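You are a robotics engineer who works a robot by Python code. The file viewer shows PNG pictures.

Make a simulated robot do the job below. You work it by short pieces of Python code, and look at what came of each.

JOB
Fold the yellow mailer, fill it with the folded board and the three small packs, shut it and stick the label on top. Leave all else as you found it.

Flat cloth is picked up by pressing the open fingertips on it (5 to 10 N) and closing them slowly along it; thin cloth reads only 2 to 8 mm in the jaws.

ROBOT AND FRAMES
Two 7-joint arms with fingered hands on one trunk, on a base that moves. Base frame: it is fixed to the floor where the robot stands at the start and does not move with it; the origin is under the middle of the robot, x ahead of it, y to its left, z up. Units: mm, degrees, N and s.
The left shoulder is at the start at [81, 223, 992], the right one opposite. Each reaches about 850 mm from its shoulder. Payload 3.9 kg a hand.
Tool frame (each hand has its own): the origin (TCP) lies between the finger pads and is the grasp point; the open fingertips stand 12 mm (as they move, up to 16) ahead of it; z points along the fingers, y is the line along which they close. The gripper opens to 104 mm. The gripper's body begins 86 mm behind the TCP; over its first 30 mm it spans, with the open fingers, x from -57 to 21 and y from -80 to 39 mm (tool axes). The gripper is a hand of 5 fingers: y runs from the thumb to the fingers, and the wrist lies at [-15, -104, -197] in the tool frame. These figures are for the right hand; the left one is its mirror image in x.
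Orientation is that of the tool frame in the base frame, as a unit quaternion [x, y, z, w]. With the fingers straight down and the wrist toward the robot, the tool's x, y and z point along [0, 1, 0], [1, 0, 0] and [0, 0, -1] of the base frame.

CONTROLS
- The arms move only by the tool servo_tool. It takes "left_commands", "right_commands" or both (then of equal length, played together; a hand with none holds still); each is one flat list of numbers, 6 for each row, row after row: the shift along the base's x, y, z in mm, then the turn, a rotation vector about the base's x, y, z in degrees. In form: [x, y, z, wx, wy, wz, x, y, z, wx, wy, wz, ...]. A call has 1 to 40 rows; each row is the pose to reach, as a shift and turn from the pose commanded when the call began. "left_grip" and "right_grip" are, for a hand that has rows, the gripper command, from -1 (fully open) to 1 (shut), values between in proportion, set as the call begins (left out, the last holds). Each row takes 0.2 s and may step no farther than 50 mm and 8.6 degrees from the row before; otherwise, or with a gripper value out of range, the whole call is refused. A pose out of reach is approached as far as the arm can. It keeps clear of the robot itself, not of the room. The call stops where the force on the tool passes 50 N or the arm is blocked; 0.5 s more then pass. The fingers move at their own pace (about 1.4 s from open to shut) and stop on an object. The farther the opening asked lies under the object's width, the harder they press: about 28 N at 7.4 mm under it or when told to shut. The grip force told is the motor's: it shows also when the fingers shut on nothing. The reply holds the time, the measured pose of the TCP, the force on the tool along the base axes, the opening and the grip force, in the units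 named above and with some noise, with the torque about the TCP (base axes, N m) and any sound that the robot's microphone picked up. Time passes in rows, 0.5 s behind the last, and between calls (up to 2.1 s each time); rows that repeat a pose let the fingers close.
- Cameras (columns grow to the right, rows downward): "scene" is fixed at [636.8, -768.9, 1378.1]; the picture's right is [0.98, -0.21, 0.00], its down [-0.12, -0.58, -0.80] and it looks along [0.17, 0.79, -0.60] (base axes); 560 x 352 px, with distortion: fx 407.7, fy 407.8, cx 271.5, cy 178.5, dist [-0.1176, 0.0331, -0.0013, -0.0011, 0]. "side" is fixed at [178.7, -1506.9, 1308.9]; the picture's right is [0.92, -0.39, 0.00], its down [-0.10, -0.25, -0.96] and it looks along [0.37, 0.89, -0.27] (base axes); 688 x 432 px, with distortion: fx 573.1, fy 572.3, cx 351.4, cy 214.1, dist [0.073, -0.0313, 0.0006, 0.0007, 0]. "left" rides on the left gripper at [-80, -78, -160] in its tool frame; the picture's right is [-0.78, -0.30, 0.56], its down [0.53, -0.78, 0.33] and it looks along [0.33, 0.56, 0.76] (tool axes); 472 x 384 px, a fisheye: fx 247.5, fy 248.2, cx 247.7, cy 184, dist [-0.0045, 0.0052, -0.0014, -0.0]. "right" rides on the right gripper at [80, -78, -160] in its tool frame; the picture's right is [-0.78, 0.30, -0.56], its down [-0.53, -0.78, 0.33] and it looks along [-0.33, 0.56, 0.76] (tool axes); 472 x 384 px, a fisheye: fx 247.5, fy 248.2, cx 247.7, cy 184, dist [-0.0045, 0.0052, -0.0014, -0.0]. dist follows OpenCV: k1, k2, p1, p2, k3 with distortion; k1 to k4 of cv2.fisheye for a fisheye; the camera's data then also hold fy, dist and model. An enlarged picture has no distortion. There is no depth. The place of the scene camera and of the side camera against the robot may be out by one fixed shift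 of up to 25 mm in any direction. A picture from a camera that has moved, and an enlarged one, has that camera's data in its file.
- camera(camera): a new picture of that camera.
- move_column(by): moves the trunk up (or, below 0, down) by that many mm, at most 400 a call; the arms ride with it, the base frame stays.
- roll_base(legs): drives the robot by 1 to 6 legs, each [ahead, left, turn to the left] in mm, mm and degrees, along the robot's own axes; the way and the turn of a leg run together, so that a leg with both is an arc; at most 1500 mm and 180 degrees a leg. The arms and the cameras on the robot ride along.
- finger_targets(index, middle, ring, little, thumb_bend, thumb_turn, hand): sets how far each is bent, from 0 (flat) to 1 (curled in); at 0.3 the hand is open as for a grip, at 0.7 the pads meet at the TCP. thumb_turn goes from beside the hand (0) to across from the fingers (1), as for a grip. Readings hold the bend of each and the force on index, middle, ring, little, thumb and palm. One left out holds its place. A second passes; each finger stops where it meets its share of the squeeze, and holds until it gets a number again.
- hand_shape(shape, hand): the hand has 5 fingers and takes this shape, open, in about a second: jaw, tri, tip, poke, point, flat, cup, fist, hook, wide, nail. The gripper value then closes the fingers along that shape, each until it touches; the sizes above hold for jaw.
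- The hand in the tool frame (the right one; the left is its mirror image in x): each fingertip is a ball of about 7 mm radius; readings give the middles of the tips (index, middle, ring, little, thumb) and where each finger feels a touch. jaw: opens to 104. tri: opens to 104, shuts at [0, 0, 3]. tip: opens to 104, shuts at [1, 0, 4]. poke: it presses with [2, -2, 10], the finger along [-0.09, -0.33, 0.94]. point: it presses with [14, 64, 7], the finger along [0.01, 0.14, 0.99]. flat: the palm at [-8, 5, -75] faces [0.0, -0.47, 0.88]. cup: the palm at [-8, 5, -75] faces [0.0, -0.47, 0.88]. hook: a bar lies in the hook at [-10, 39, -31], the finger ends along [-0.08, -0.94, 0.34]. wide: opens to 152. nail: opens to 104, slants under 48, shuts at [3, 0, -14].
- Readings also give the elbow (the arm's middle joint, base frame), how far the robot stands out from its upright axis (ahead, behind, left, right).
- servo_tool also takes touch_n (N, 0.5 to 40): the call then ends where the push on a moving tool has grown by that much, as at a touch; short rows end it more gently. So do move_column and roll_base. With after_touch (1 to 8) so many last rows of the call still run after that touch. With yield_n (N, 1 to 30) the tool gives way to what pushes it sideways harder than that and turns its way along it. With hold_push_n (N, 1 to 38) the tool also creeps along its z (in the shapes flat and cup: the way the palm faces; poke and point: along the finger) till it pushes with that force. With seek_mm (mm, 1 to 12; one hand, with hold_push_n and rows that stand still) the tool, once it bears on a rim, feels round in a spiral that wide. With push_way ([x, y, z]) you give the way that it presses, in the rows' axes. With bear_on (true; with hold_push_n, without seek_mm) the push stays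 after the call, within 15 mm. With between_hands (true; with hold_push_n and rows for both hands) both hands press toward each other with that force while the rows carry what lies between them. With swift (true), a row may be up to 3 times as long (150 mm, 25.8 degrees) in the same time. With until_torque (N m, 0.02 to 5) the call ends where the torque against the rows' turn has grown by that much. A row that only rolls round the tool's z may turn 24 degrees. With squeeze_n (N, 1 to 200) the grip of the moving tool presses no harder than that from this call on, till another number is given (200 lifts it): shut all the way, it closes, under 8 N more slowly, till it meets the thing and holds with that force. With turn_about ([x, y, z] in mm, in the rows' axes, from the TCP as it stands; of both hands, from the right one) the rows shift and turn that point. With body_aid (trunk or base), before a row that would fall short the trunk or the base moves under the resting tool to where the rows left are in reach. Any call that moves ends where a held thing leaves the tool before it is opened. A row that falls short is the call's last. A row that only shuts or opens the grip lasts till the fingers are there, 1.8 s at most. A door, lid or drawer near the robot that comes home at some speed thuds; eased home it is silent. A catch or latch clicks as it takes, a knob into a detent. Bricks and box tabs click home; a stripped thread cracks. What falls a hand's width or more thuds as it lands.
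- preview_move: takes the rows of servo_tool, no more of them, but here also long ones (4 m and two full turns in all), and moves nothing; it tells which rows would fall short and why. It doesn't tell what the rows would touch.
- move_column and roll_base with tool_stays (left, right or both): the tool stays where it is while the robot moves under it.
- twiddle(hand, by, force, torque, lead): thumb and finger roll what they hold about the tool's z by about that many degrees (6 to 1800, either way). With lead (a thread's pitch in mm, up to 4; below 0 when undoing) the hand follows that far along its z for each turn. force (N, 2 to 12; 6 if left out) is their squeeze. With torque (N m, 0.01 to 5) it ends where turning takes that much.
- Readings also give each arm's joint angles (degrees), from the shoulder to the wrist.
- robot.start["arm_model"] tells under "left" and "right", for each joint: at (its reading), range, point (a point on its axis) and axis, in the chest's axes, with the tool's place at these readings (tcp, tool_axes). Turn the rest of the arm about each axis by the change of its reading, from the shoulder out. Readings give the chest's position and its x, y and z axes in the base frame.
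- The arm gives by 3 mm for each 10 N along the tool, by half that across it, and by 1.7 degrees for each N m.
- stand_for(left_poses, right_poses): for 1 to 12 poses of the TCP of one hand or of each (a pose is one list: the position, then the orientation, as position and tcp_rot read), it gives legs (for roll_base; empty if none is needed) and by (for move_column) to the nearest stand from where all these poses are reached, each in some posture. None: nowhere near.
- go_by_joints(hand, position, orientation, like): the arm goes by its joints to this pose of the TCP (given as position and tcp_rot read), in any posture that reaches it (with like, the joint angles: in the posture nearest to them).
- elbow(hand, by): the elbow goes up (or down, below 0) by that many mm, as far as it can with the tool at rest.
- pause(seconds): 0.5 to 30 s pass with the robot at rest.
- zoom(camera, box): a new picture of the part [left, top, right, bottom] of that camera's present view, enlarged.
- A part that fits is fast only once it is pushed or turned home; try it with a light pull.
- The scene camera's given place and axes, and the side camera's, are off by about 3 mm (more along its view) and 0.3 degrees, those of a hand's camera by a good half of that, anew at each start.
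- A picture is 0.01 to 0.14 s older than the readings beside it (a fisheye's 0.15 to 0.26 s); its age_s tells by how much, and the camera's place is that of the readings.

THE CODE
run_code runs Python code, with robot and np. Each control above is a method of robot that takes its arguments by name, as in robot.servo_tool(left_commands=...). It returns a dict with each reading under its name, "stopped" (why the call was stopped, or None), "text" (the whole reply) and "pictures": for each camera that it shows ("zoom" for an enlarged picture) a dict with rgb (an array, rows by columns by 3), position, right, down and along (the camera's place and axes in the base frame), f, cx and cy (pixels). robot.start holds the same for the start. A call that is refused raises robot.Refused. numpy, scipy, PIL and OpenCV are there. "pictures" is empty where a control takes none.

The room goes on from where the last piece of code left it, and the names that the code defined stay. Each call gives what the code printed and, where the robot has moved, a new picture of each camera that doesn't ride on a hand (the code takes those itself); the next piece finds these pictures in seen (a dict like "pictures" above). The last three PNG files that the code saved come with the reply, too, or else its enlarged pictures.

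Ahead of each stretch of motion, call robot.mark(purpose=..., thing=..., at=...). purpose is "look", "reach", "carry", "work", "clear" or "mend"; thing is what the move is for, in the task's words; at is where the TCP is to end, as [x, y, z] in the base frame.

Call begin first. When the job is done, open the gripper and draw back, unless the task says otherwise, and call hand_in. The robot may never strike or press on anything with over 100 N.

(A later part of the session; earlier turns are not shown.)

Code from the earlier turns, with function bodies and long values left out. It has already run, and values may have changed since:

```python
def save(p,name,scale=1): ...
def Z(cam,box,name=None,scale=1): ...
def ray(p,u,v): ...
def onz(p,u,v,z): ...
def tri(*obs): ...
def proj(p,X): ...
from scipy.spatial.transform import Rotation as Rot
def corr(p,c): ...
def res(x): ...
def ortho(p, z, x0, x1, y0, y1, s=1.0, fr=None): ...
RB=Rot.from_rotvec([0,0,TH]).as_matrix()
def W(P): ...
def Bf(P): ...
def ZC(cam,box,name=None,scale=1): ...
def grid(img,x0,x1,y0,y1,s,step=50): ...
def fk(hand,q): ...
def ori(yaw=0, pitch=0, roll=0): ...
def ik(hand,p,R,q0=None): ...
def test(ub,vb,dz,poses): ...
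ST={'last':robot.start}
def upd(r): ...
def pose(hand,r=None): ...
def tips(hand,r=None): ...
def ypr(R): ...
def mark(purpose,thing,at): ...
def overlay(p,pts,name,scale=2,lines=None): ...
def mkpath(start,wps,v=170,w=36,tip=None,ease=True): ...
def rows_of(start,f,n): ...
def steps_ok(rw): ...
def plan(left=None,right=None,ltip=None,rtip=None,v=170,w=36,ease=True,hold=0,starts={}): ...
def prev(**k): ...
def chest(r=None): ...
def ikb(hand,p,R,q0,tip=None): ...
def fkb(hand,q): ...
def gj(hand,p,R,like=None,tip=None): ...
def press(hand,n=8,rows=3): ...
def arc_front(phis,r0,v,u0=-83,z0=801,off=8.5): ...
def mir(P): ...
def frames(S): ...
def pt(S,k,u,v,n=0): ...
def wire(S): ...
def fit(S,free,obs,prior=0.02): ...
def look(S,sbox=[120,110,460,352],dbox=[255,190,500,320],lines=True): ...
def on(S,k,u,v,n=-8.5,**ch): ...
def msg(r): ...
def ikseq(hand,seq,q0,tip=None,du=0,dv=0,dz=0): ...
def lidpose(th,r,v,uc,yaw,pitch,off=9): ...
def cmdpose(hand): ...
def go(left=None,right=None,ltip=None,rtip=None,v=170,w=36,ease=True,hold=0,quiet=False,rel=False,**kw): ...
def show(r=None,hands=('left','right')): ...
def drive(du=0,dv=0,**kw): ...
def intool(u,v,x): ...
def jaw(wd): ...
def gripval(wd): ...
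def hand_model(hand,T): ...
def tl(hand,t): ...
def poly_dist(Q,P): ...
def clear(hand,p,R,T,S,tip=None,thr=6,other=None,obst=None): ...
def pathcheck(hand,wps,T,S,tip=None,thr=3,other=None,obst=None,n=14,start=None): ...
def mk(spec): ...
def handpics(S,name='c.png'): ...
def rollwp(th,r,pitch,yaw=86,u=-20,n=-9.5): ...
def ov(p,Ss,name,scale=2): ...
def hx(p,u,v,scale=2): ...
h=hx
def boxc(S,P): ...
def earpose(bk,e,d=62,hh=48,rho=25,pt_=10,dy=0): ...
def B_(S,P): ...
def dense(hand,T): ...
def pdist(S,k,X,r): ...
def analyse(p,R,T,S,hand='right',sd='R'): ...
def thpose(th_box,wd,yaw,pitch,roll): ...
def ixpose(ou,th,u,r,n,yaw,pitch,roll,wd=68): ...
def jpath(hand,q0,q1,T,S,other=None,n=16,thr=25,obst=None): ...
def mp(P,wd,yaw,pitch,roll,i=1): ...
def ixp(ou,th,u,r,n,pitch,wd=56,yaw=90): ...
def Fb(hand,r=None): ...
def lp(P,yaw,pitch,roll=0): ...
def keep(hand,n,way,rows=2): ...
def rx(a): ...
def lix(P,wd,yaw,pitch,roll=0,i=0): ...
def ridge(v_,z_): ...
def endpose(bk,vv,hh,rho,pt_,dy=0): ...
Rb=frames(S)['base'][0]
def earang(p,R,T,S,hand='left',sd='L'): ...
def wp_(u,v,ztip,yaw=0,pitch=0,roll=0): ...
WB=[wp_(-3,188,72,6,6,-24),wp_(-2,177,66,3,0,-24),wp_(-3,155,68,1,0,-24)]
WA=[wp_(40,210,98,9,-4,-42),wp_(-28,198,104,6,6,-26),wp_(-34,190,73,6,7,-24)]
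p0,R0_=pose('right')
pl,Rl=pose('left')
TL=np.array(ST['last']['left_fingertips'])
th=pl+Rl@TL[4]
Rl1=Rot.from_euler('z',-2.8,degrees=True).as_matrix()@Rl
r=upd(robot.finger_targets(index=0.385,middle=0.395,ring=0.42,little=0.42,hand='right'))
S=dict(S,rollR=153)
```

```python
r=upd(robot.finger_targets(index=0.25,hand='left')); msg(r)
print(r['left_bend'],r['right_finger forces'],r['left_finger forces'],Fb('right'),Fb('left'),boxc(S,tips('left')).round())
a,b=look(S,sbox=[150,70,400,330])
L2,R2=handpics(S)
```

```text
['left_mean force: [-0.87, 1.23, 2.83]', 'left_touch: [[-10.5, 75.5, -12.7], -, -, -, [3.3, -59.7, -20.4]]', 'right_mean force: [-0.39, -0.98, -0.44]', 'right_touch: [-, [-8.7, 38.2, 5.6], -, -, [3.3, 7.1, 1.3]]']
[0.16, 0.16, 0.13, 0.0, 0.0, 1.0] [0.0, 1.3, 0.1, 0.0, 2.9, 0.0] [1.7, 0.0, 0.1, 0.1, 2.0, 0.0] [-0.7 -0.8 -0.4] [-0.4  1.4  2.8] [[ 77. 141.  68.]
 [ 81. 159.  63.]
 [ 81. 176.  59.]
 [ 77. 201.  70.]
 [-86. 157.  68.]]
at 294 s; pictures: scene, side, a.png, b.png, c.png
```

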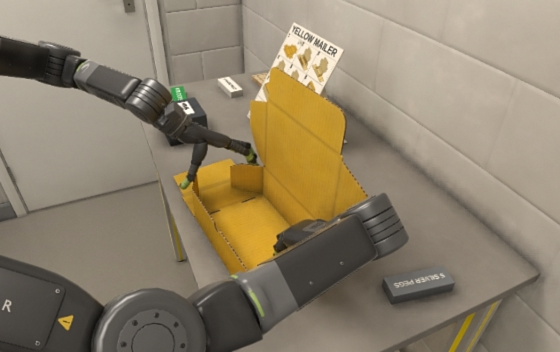

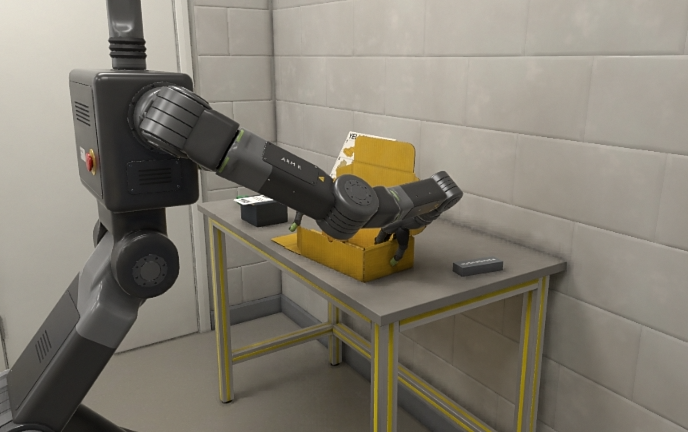

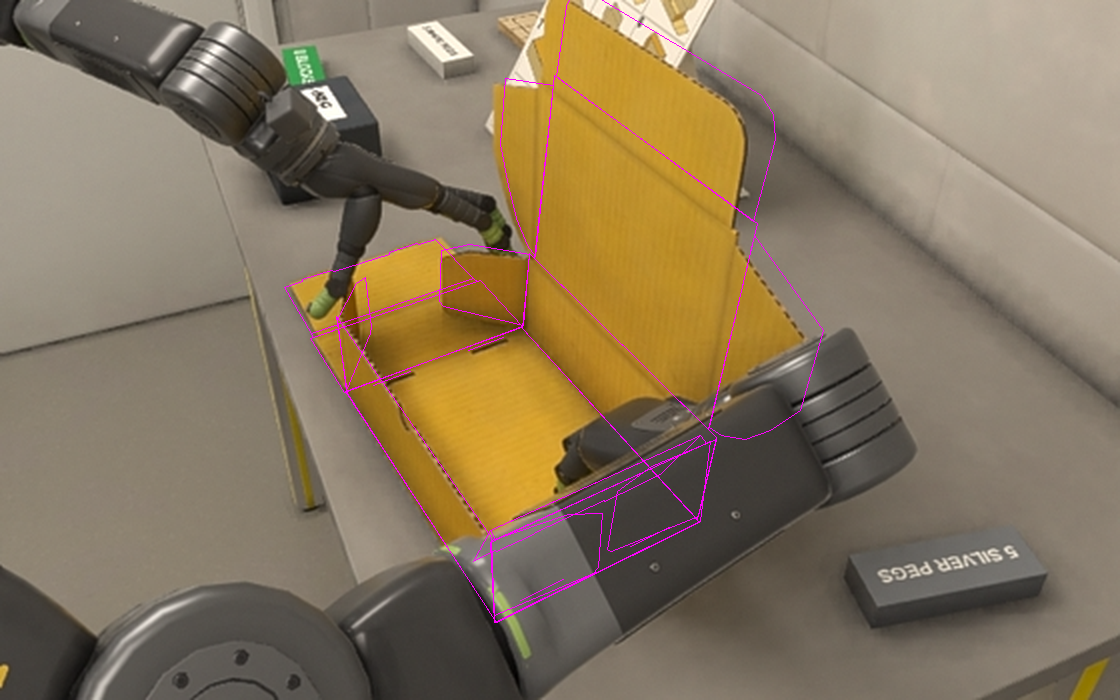

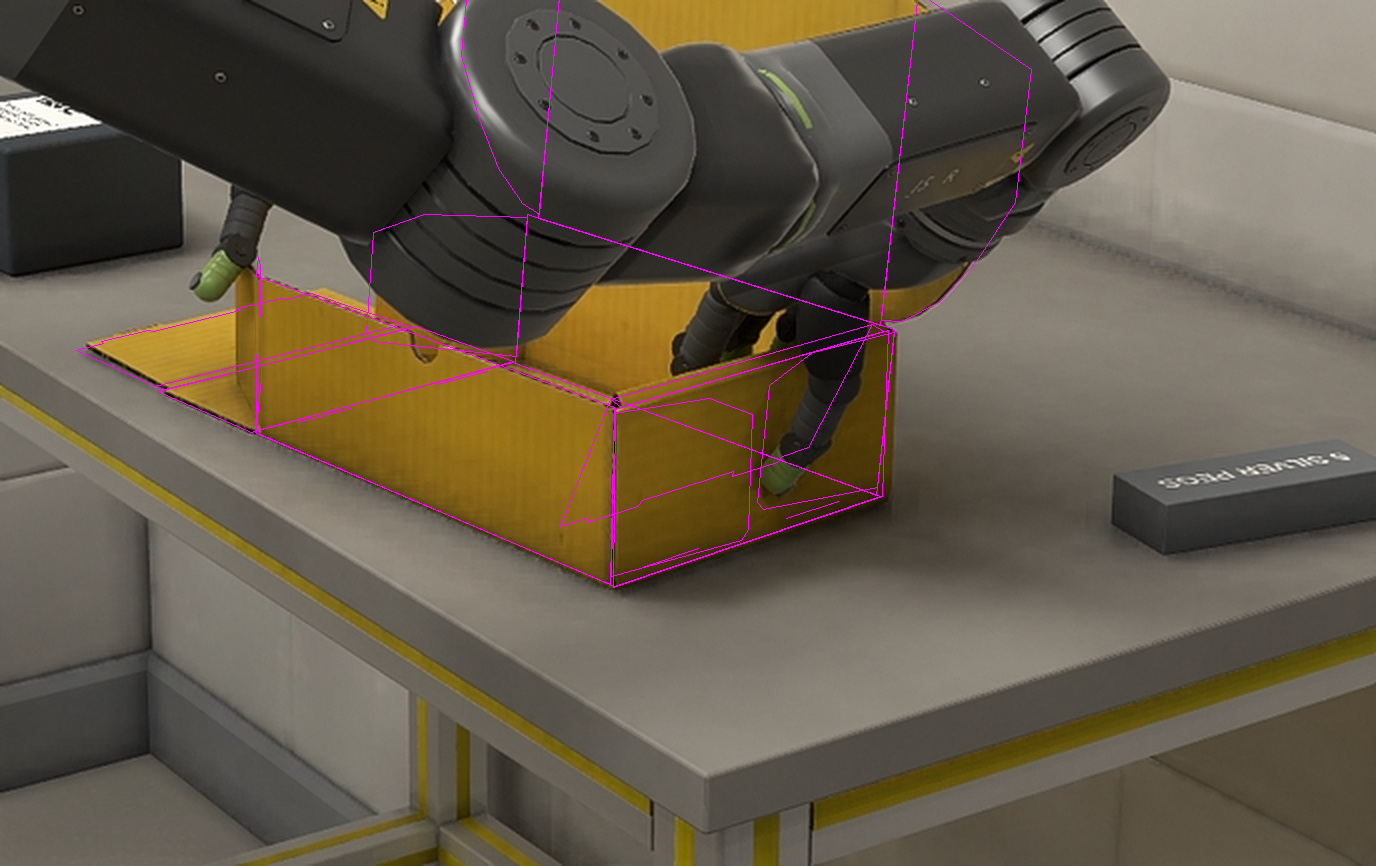

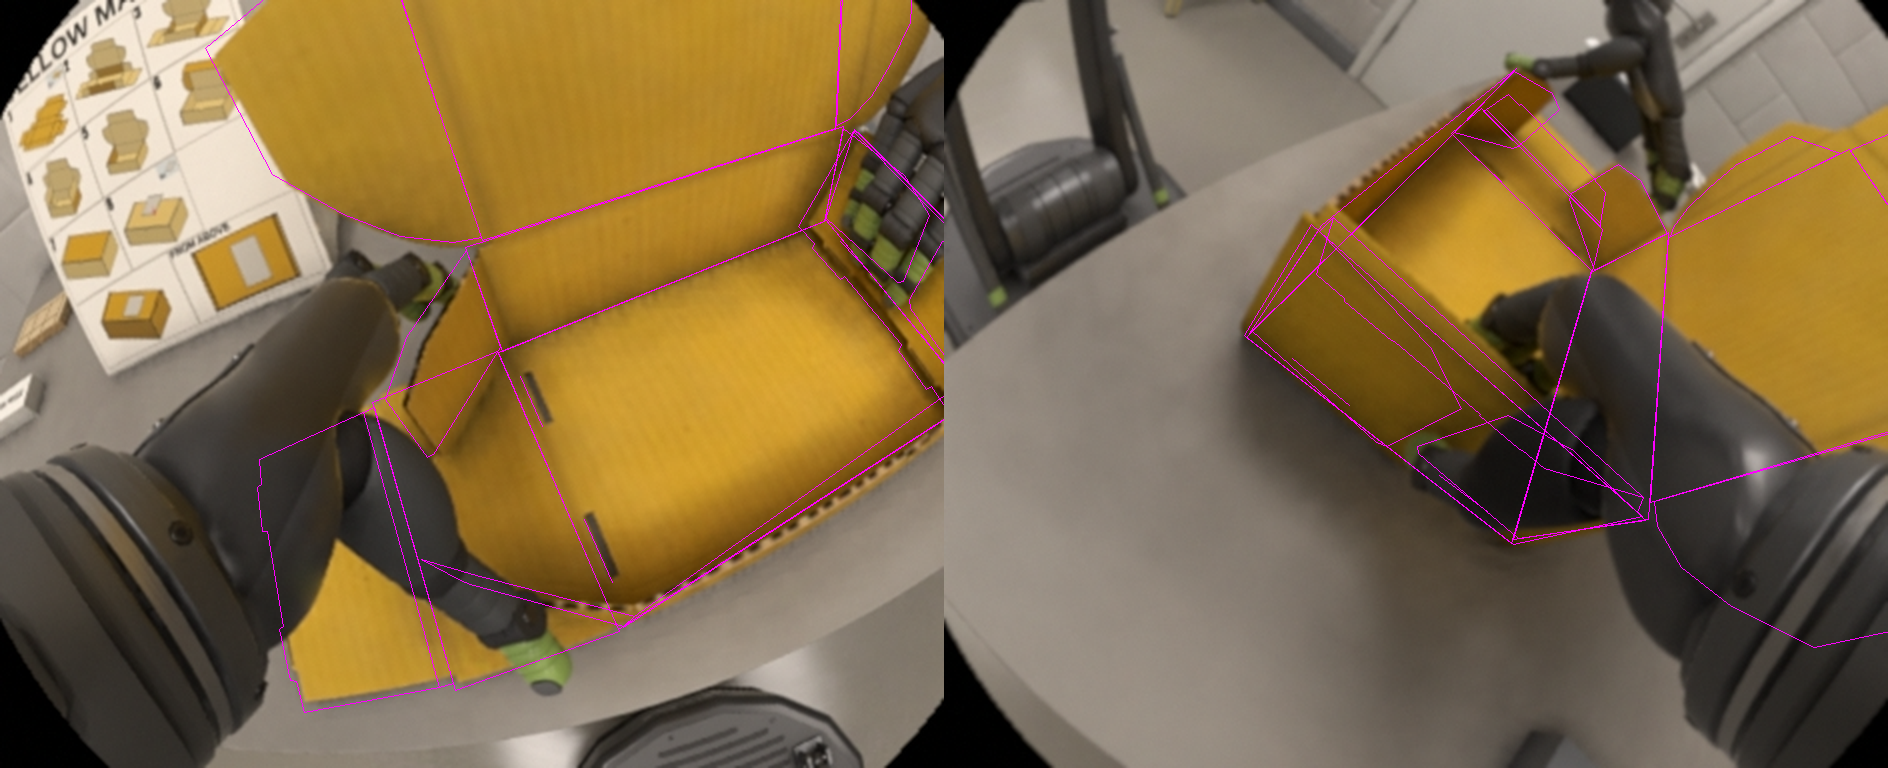

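```python
obs=[(h(b,615,587),'outR',(-82.5,-128,-1)),(h(b,84,345),'inL',(-76,289.5,0)),(h(b,258,432),'outL',(-82.5,128,-1)),(h(a,289,286),'inL',(-76,289.5,0)),(h(a,489,346),'base',(43.5,122,1.3)),(h(a,394,381),'base',(-43.5,122,1.3)),(h(a,494,86),'wL',(288,187,0)),(h(a,734,231),'lid',(319,-117,0)),(h(a,803,340),'wR',(288,-187,0)),
(h(L2,606,545),'base',(-43.5,122,1.3)),(h(L2,539,398),'base',(43.5,122,1.3)),(h(L2,478,254),'back',(159,125.5,0)),(h(L2,406,404),'ebL',(142,203,0)),(h(R2,1307-944,213),'front',(-160,-125.5,0)),(h(b,236,284),'efL',(-142,203,0))]
S=fit(dict(S,back=89),['u','v','yaw','back','lid','front','ebL','efL'],obs); Rb=frames(S)['base'][0]; vb=RB@Rb[:,1]; ub=RB@Rb[:,0]
if S['back']>86:
    mark('work','right inner wall of the yellow mailer: press it out against the ears',pose('right')[0])
    r=upd(robot.finger_targets(index=0.60,middle=0.60,ring=0.60,little=0.5,hand='right')); print(r['text'][:300]); msg(r)
    print(r['right_bend'],r['right_finger forces'],r['left_finger forces'],Fb('right'),Fb('left'),boxc(S,tips('right')).round())
S=dict(S,rollR=178)
a,b=look(S,sbox=[150,70,400,330])
L2,R2=handpics(S)
```

```text
rms 2.04 {'u': -3.0, 'v': -16.4, 'yaw': 6.7, 'front': 89.9, 'back': 87.5, 'lid': 0.2, 'z': 0, 'tuck': -2, 'wR': 1.6, 'ebR': 90, 'efR': 87.2, 'outR': 89.7, 'rollR': 153, 'ebL': 46.1, 'tilt': 0, 'roll': 0, 'efL': 27.2}
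time: 295.0
left_position: [694.4, -71.6, 855.7]
left_tcp_rot: [0.585, 0.784, -0.125, 0.165]
left_ft_force: [-0.3, 0.1, 1.3]
left_mean force: [-0.23, 1.18, 2.11]
left_ft_torque: [-0.04, 0.04, 0.07]
left_width: 148.5
left_grip_force: 1.3
left_shape: fingers
left_bend: [0.15, 0.16, 0.13, 0.0, 0.0, 1.0
['left_mean force: [-0.23, 1.18, 2.11]', 'left_touch: [[-12.7, 75.0, -14.5], -, -, -, [1.8, -58.9, -20.9]]', 'right_mean force: [-0.51, -0.81, -0.52]', 'right_touch: [[7.9, 21.2, 4.8], -, [-27.0, 17.3, 2.2], -, [2.9, 4.2, 2.0]]']
[0.54, 0.5, 0.59, 0.41, 0.77, 1.0] [3.8, 0.0, 2.3, 0.1, 6.2, 0.1] [1.4, 0.1, 0.0, 0.0, 1.2, 0.0] [-0.7 -0.6 -0.5] [0.1 1.2 2.1] [[  -2. -110.   32.]
 [  15. -100.   32.]
 [  34. -109.   35.]
 [  46.  -84.   51.]
 [   7. -137.   33.]]
at 295 s; pictures: scene, side, a.png, b.png, c.png
```

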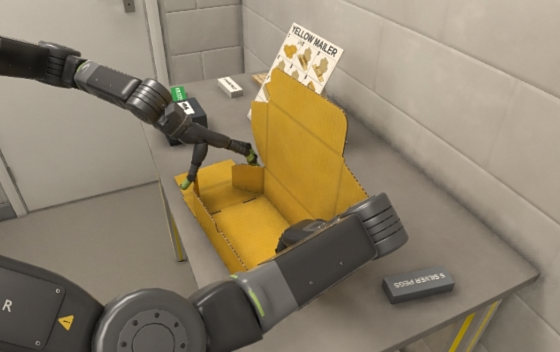

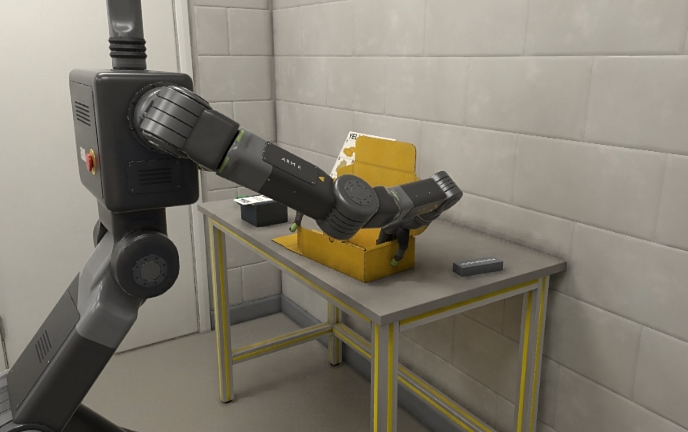

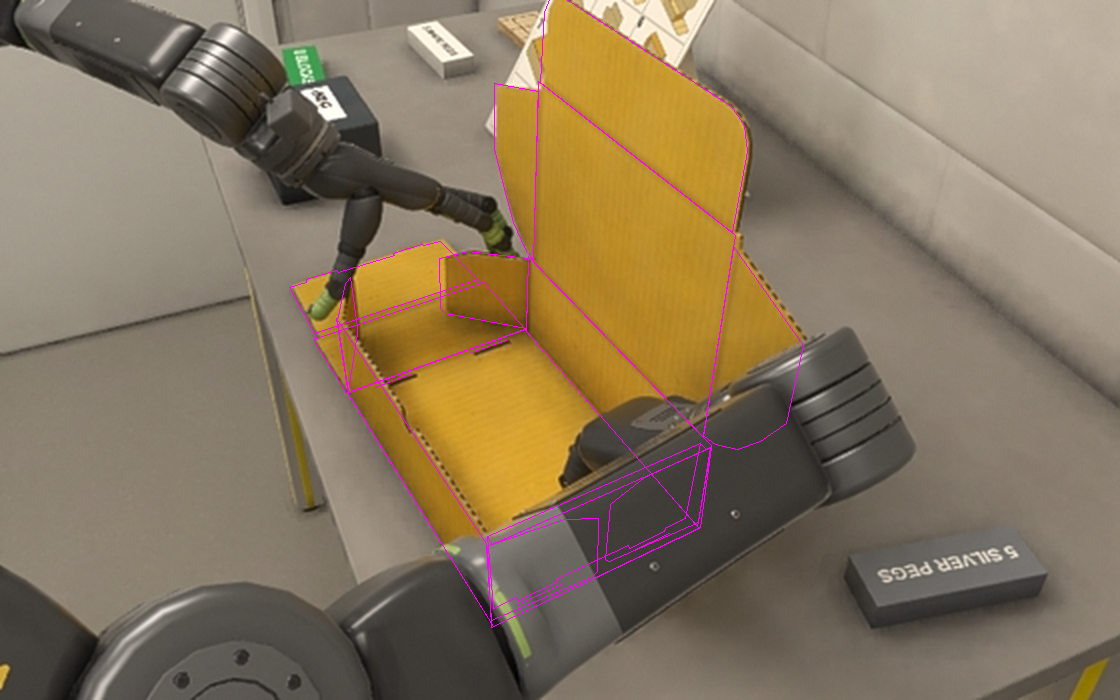

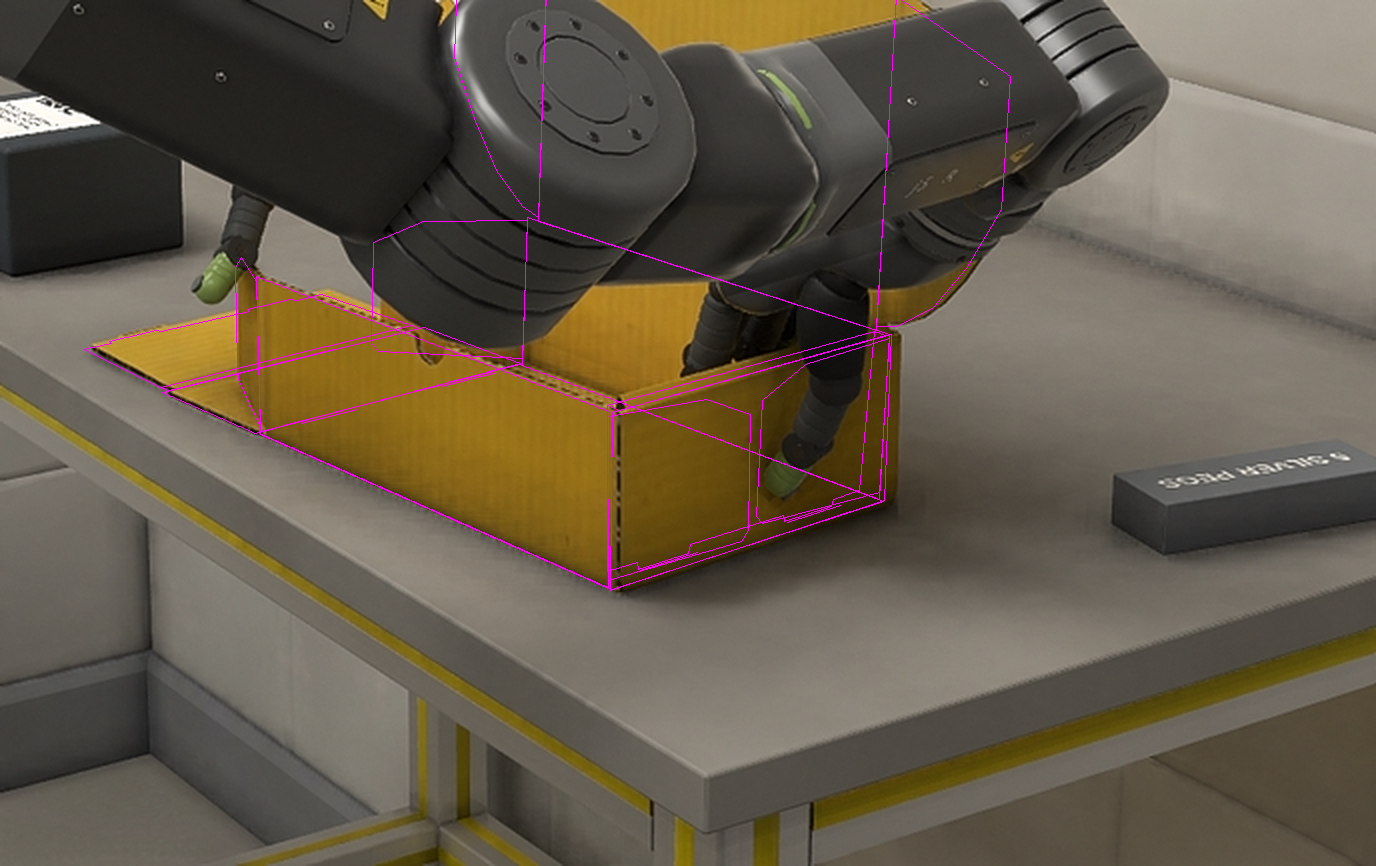

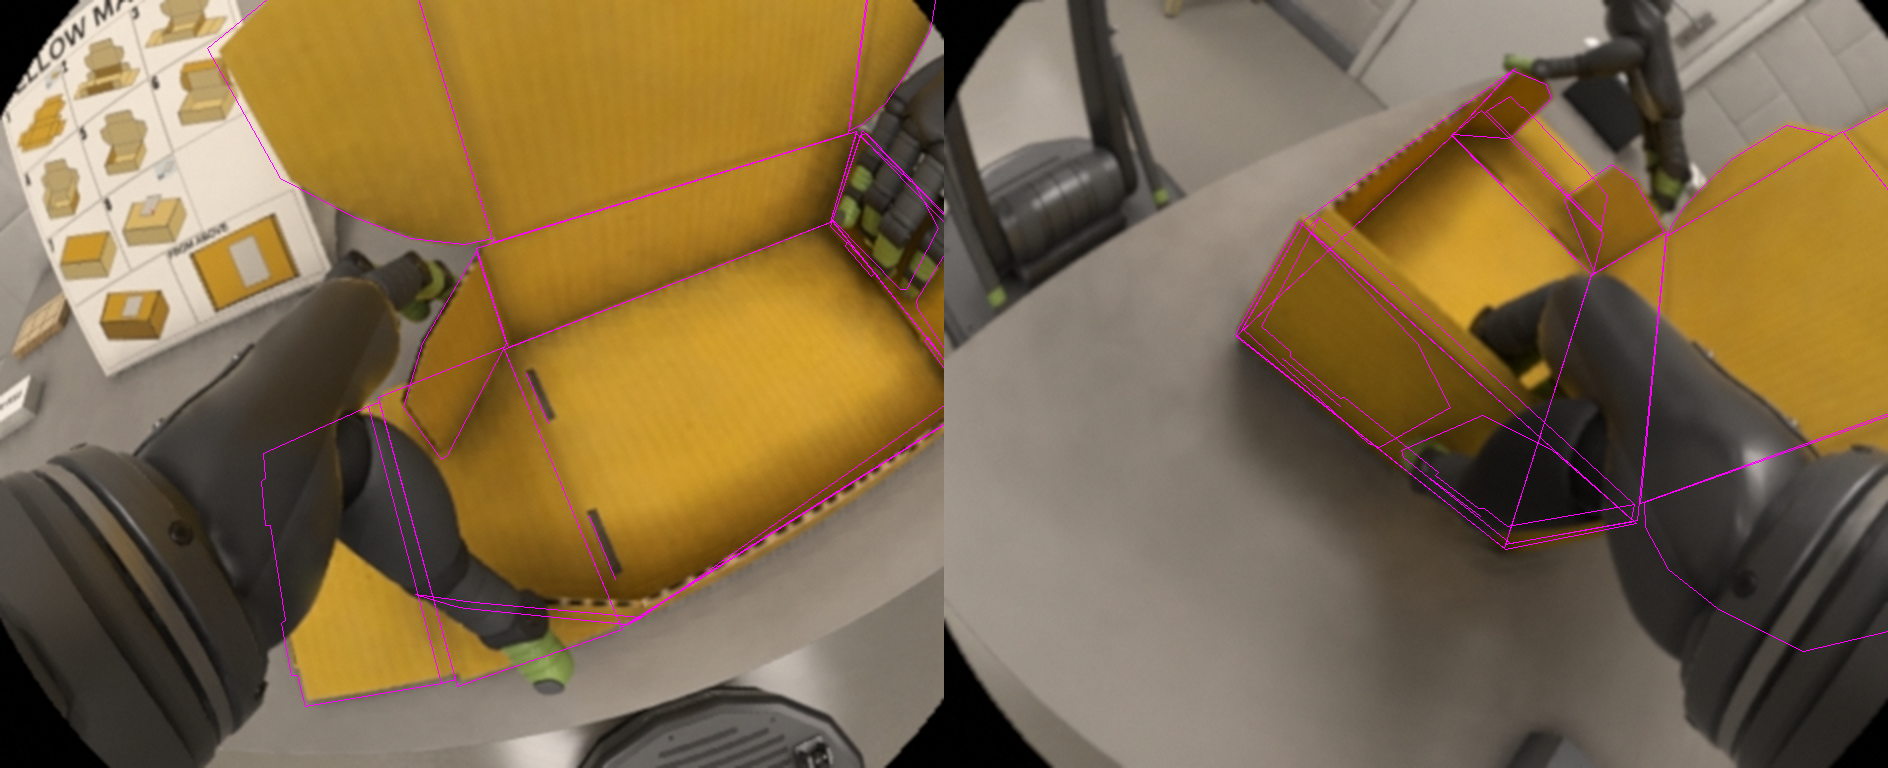

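```python
def snd(r): print([l for l in r['text'].split('\n') if any(k in l.lower() for k in ('sound','click','heard','thud','crack','micro'))])
snd(r)
mark('work','right inner wall of the yellow mailer: press it out and down till the tabs click',pose('right')[0])
r=upd(robot.finger_targets(index=0.62,middle=0.64,ring=0.66,thumb_bend=0.80,hand='right')); snd(r)
print(r['right_bend'],r['right_finger forces'],r['left_finger forces'],Fb('right'),Fb('left'),boxc(S,tips('right')).round())
r=keep('right',10,[0,0,-1],rows=3); snd(r)
print(r['right_bend'],r['right_finger forces'],r['left_finger forces'],Fb('right'),Fb('left'),boxc(S,tips('right')).round())
zs=ZC('side',[345,235,405,305]); overlay(zs,None,'b.png',2,None); zl=ZC('left',[392,50,472,200]); overlay(zl,None,'a.png',2,None)
```

```text
[]
[]
[0.55, 0.58, 0.61, 0.41, 0.76, 1.0] [3.7, 5.5, 4.4, 0.0, 17.4, 0.1] [2.2, 0.0, 0.0, 0.0, 1.5, 0.0] [-0.9 -2.1 -0.2] [0.5 1.8 1.8] [[  -1. -114.   31.]
 [  17. -114.   30.]
 [  33. -114.   34.]
 [  46.  -86.   52.]
 [   6. -135.   36.]]
[]
[0.56, 0.59, 0.61, 0.41, 0.76, 1.0] [3.5, 5.8, 4.8, 0.1, 21.3, 0.0] [2.3, 0.0, 0.0, 0.1, 1.2, 0.1] [-1.5 -5.4  4.4] [0.8 2.5 1.8] [[  -1. -115.   27.]
 [  17. -115.   25.]
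 [  34. -116.   31.]
 [  46.  -87.   48.]
 [   7. -134.   32.]]
at 297 s; pictures: scene, side, b.png, a.png
```

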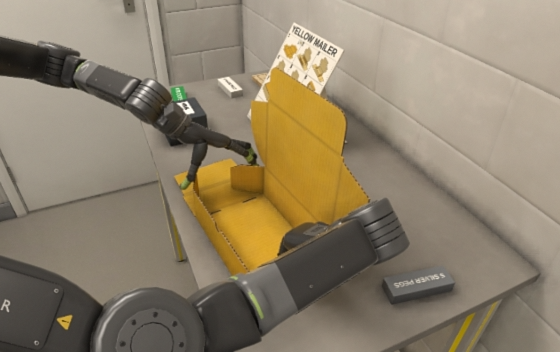

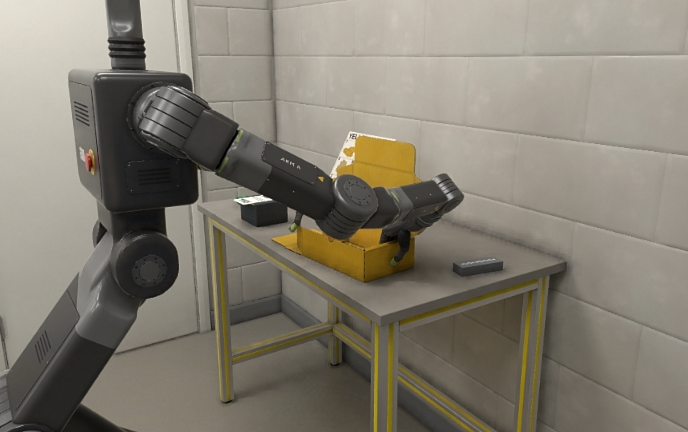

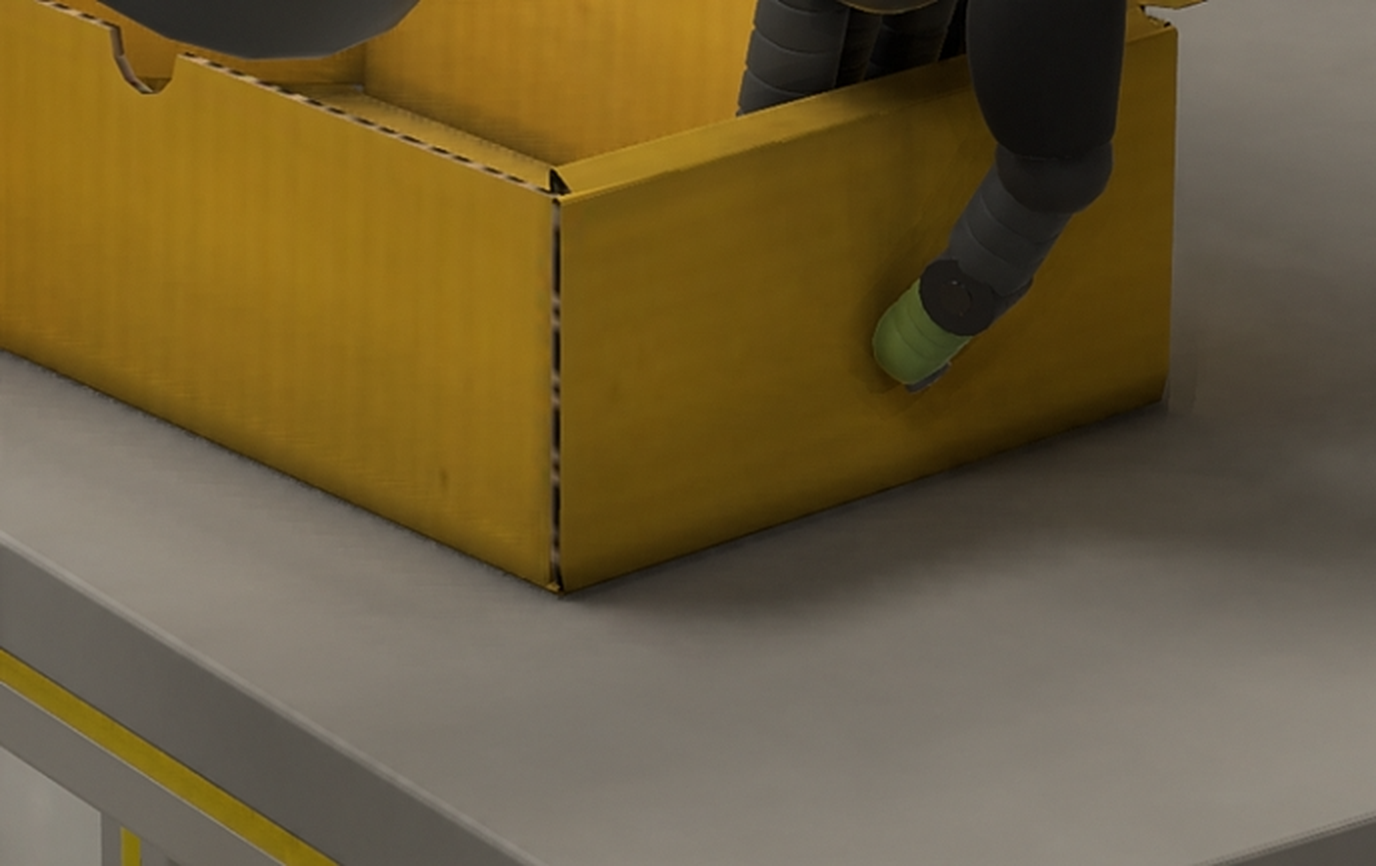

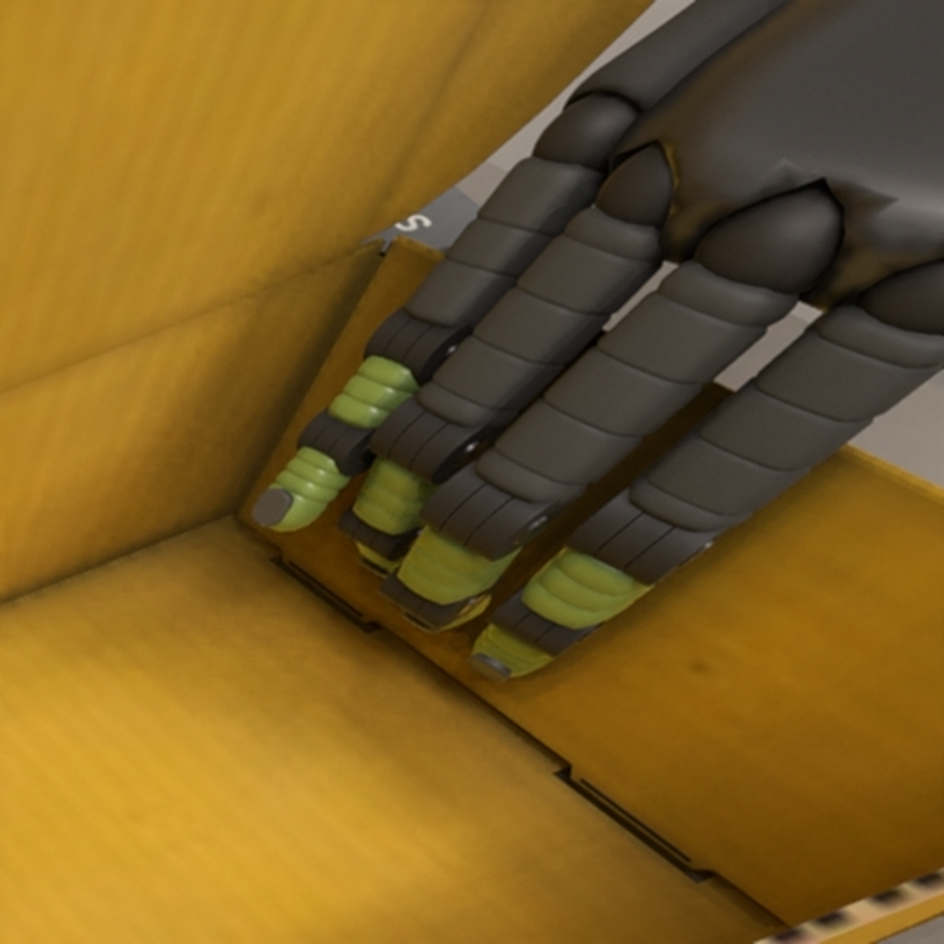

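```python
p0,R0_=pose('right'); TR=np.array(ST['last']['right_fingertips']); th0=p0+R0_@TR[4]
G=[(th0,rx(-11)@R0_)]
print(boxc(S,th0-G[0][1]@TR[4]+TR@G[0][1].T).round(1))
r=go(right=G,rtip=TR[4],w=9,rel=True,hold=2,hold_push_n=18,push_way=[0,0,-1],bear_on=True); snd(r)
print(r['right_bend'],r['right_finger forces'],r['left_finger forces'],Fb('right'),Fb('left'),boxc(S,tips('right')).round())
zs=ZC('side',[345,235,405,305]); overlay(zs,None,'b.png',2,None); zl=ZC('left',[392,50,472,200]); overlay(zl,None,'a.png',2,None)
```

```text
[[  -0.7 -116.3   23.3]
 [  17.2 -116.7   21.9]
 [  33.8 -116.7   27. ]
 [  46.3  -84.7   38.2]
 [   6.6 -134.3   32.1]]
t 299.2 stopped: None 
  right [  22.6 -152.2  831.9] ypr [105.4  -6.8   1.2] F [-2.2 -7.5 18.8] w 7.0 ff [3.9, 7.5, 4.7, 0.1, 23.6, 0.1] q [58, 20, -50, 52, 80, -89, -85]
     tips [[11, -131, 824], [28, -130, 823], [45, -128, 828], [53, -95, 840], [18, -149, 834]]
[]
[0.56, 0.58, 0.62, 0.41, 0.76, 1.0] [3.9, 7.5, 4.7, 0.1, 23.6, 0.1] [2.2, 0.0, 0.0, 0.0, 1.0, 0.0] [-3.  -7.2 18.8] [1.4 1.8 1.2] [[   0. -116.   23.]
 [  18. -116.   22.]
 [  34. -116.   27.]
 [  47.  -84.   39.]
 [   6. -134.   33.]]
at 299 s; pictures: scene, side, b.png, a.png
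```

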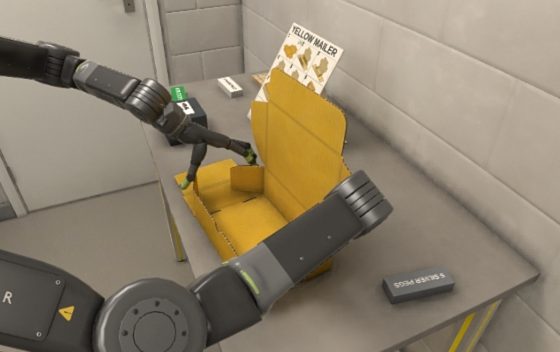

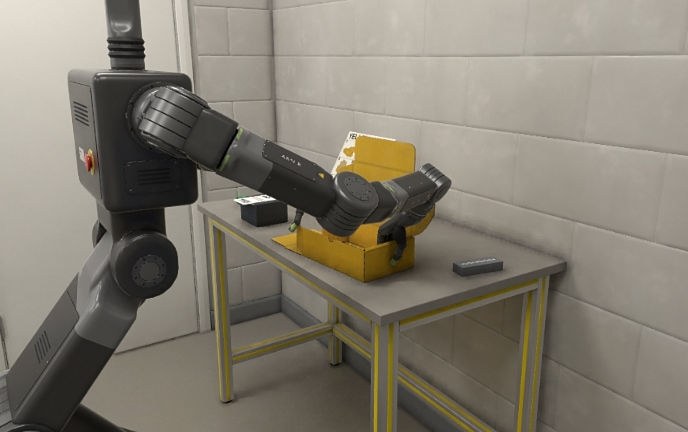

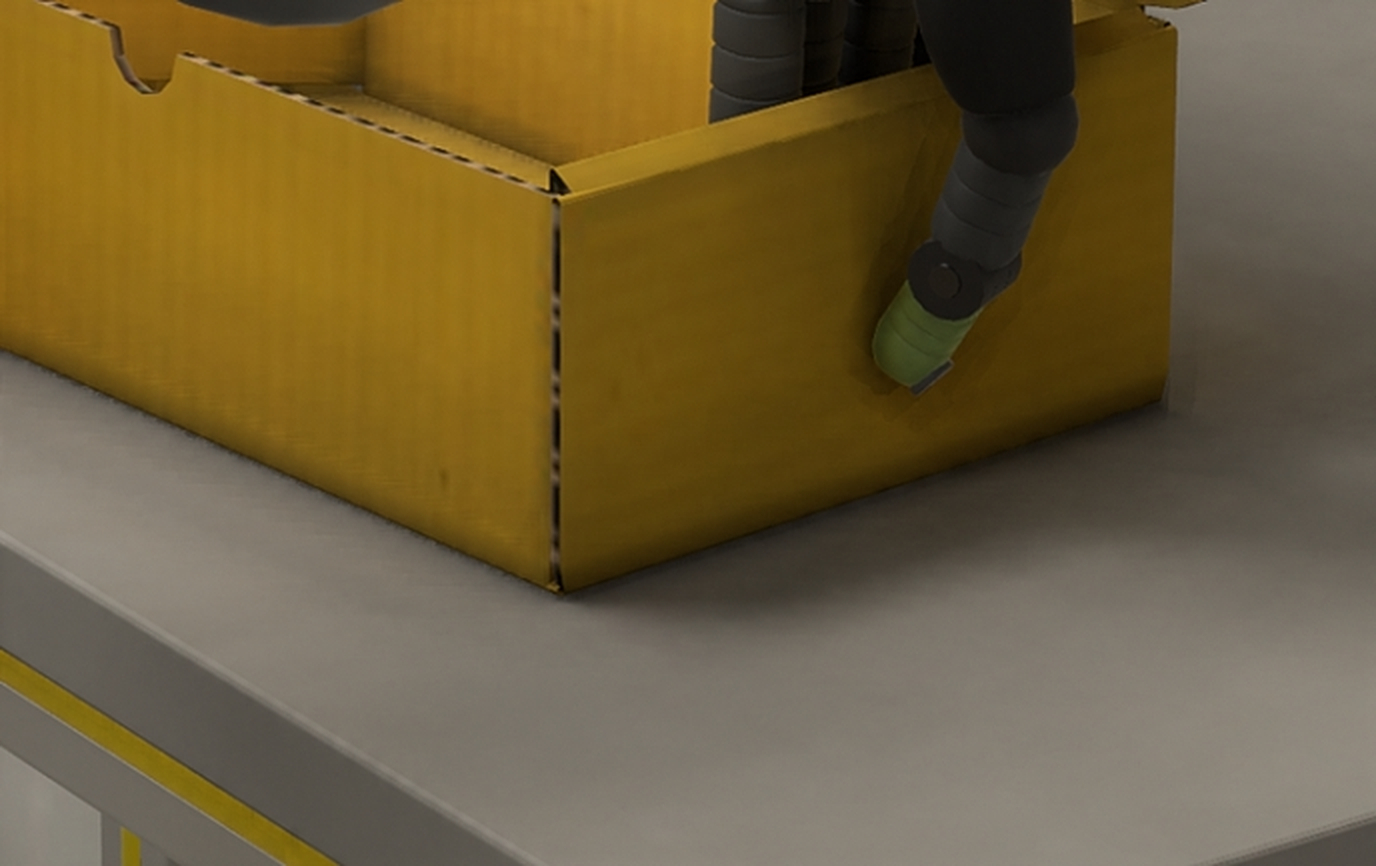

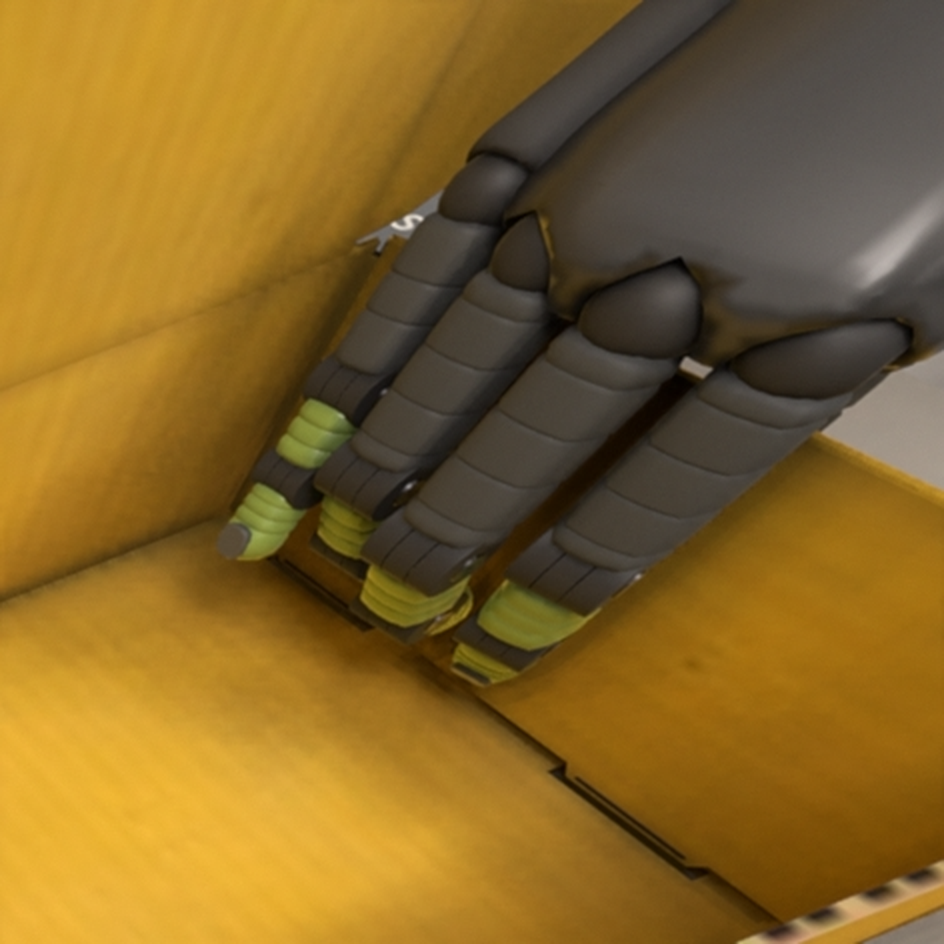

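```python
print([k for k in r.keys() if k not in ('text','pictures')][-14:])
p0,R0_=pose('right'); TR=np.array(ST['last']['right_fingertips']); C=(TR[4]+TR[:3].mean(0))/2; C[0]=0; c0=p0+R0_@C; print(C.round(1),boxc(S,c0).round(1))
R1=rx(19)@R0_
G=[(c0+[0,0,-5],R1)]
print(boxc(S,G[0][0]-R1@C+TR@R1.T).round(1),boxc(S,G[0][0]-R1@C+R1@[-8,25,-64]).round(1))
mark('work','top of the right wall of the yellow mailer: press it down',G[0][0]-R1@C-[0,0,6])
r=go(right=G,rtip=C,w=16,squeeze_n=6); snd(r)
print(r['right_bend'],r['right_finger forces'],r['left_finger forces'],Fb('right'),Fb('left'),boxc(S,tips('right')).round())
r=keep('right',22,[0,0,-1],rows=5); snd(r); msg(r)
print(r['right_bend'],r['right_finger forces'],r['left_finger forces'],Fb('right'),Fb('left'),boxc(S,tips('right')).round())
zs=ZC('side',[345,235,405,305]); overlay(zs,None,'b.png',2,None); zl=ZC('left',[392,50,472,200]); overlay(zl,None,'a.png',2,None)
```

```text
['right_grip_force', 'right_shape', 'right_bend', 'right_finger forces', 'right_fingertips', 'right_touch', 'right_joint angles', 'right_elbow', "right joints allow a turn about the tool's z of", 'trunk travel left (down, up)', 'robot x, y, heading', 'stands out', 'chest position', 'chest axes']
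[ 0.  12.6  0.8] [   7.6 -125.6   28.6]
[[   0.  -114.5   21.6]
 [  18.  -114.4   20.2]
 [  34.5 -116.2   25.2]
 [  47.   -89.9   46.6]
 [   5.8 -134.9   25. ]] [  13.9 -126.    89.8]
t 301.3 stopped: None 
  right [  23.5 -151.7  827.6] ypr [105.4  10.3  -0.8] F [-1.2 -0.2  5.7] w 8.2 ff [8.6, 2.1, 2.3, 0.0, 13.4, 0.0] q [57, 19, -41, 40, 91, -91, -99]
     tips [[10, -129, 827], [29, -127, 825], [46, -126, 830], [55, -99, 850], [20, -151, 830]]
[]
[0.55, 0.58, 0.61, 0.41, 0.77, 1.0] [8.6, 2.1, 2.3, 0.0, 13.4, 0.0] [1.7, 0.0, 0.1, 0.1, 1.5, 0.1] [-1.2 -0.   5.7] [-1.   1.8  2.1] [[   0. -114.   26.]
 [  19. -114.   24.]
 [  35. -115.   29.]
 [  48.  -89.   49.]
 [   7. -137.   29.]]
[]
['left_mean force: [0.85, 2.06, 1.59]', 'left_touch: [[-13.1, 74.1, -12.3], -, -, -, [1.9, -57.7, -21.3]]', 'right_mean force: [-2.93, -2.56, 17.13]', 'right_touch: [[11.6, 27.6, -52.4], [-12.4, 13.8, 3.5], [-27.3, 12.1, 0.0], -, [2.6, 6.8, -1.3]]']
[0.53, 0.6, 0.62, 0.41, 0.77, 1.0] [10.2, 1.9, 1.6, 0.1, 11.9, 0.0] [2.0, 0.0, 0.0, 0.1, 1.3, 0.0] [-3.6 -1.6 17.1] [1.4 1.7 1.6] [[   1. -109.   22.]
 [  21. -116.   21.]
 [  36. -116.   26.]
 [  49.  -89.   46.]
 [   7. -136.   25.]]
at 303 s; pictures: scene, side, b.png, a.png
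```

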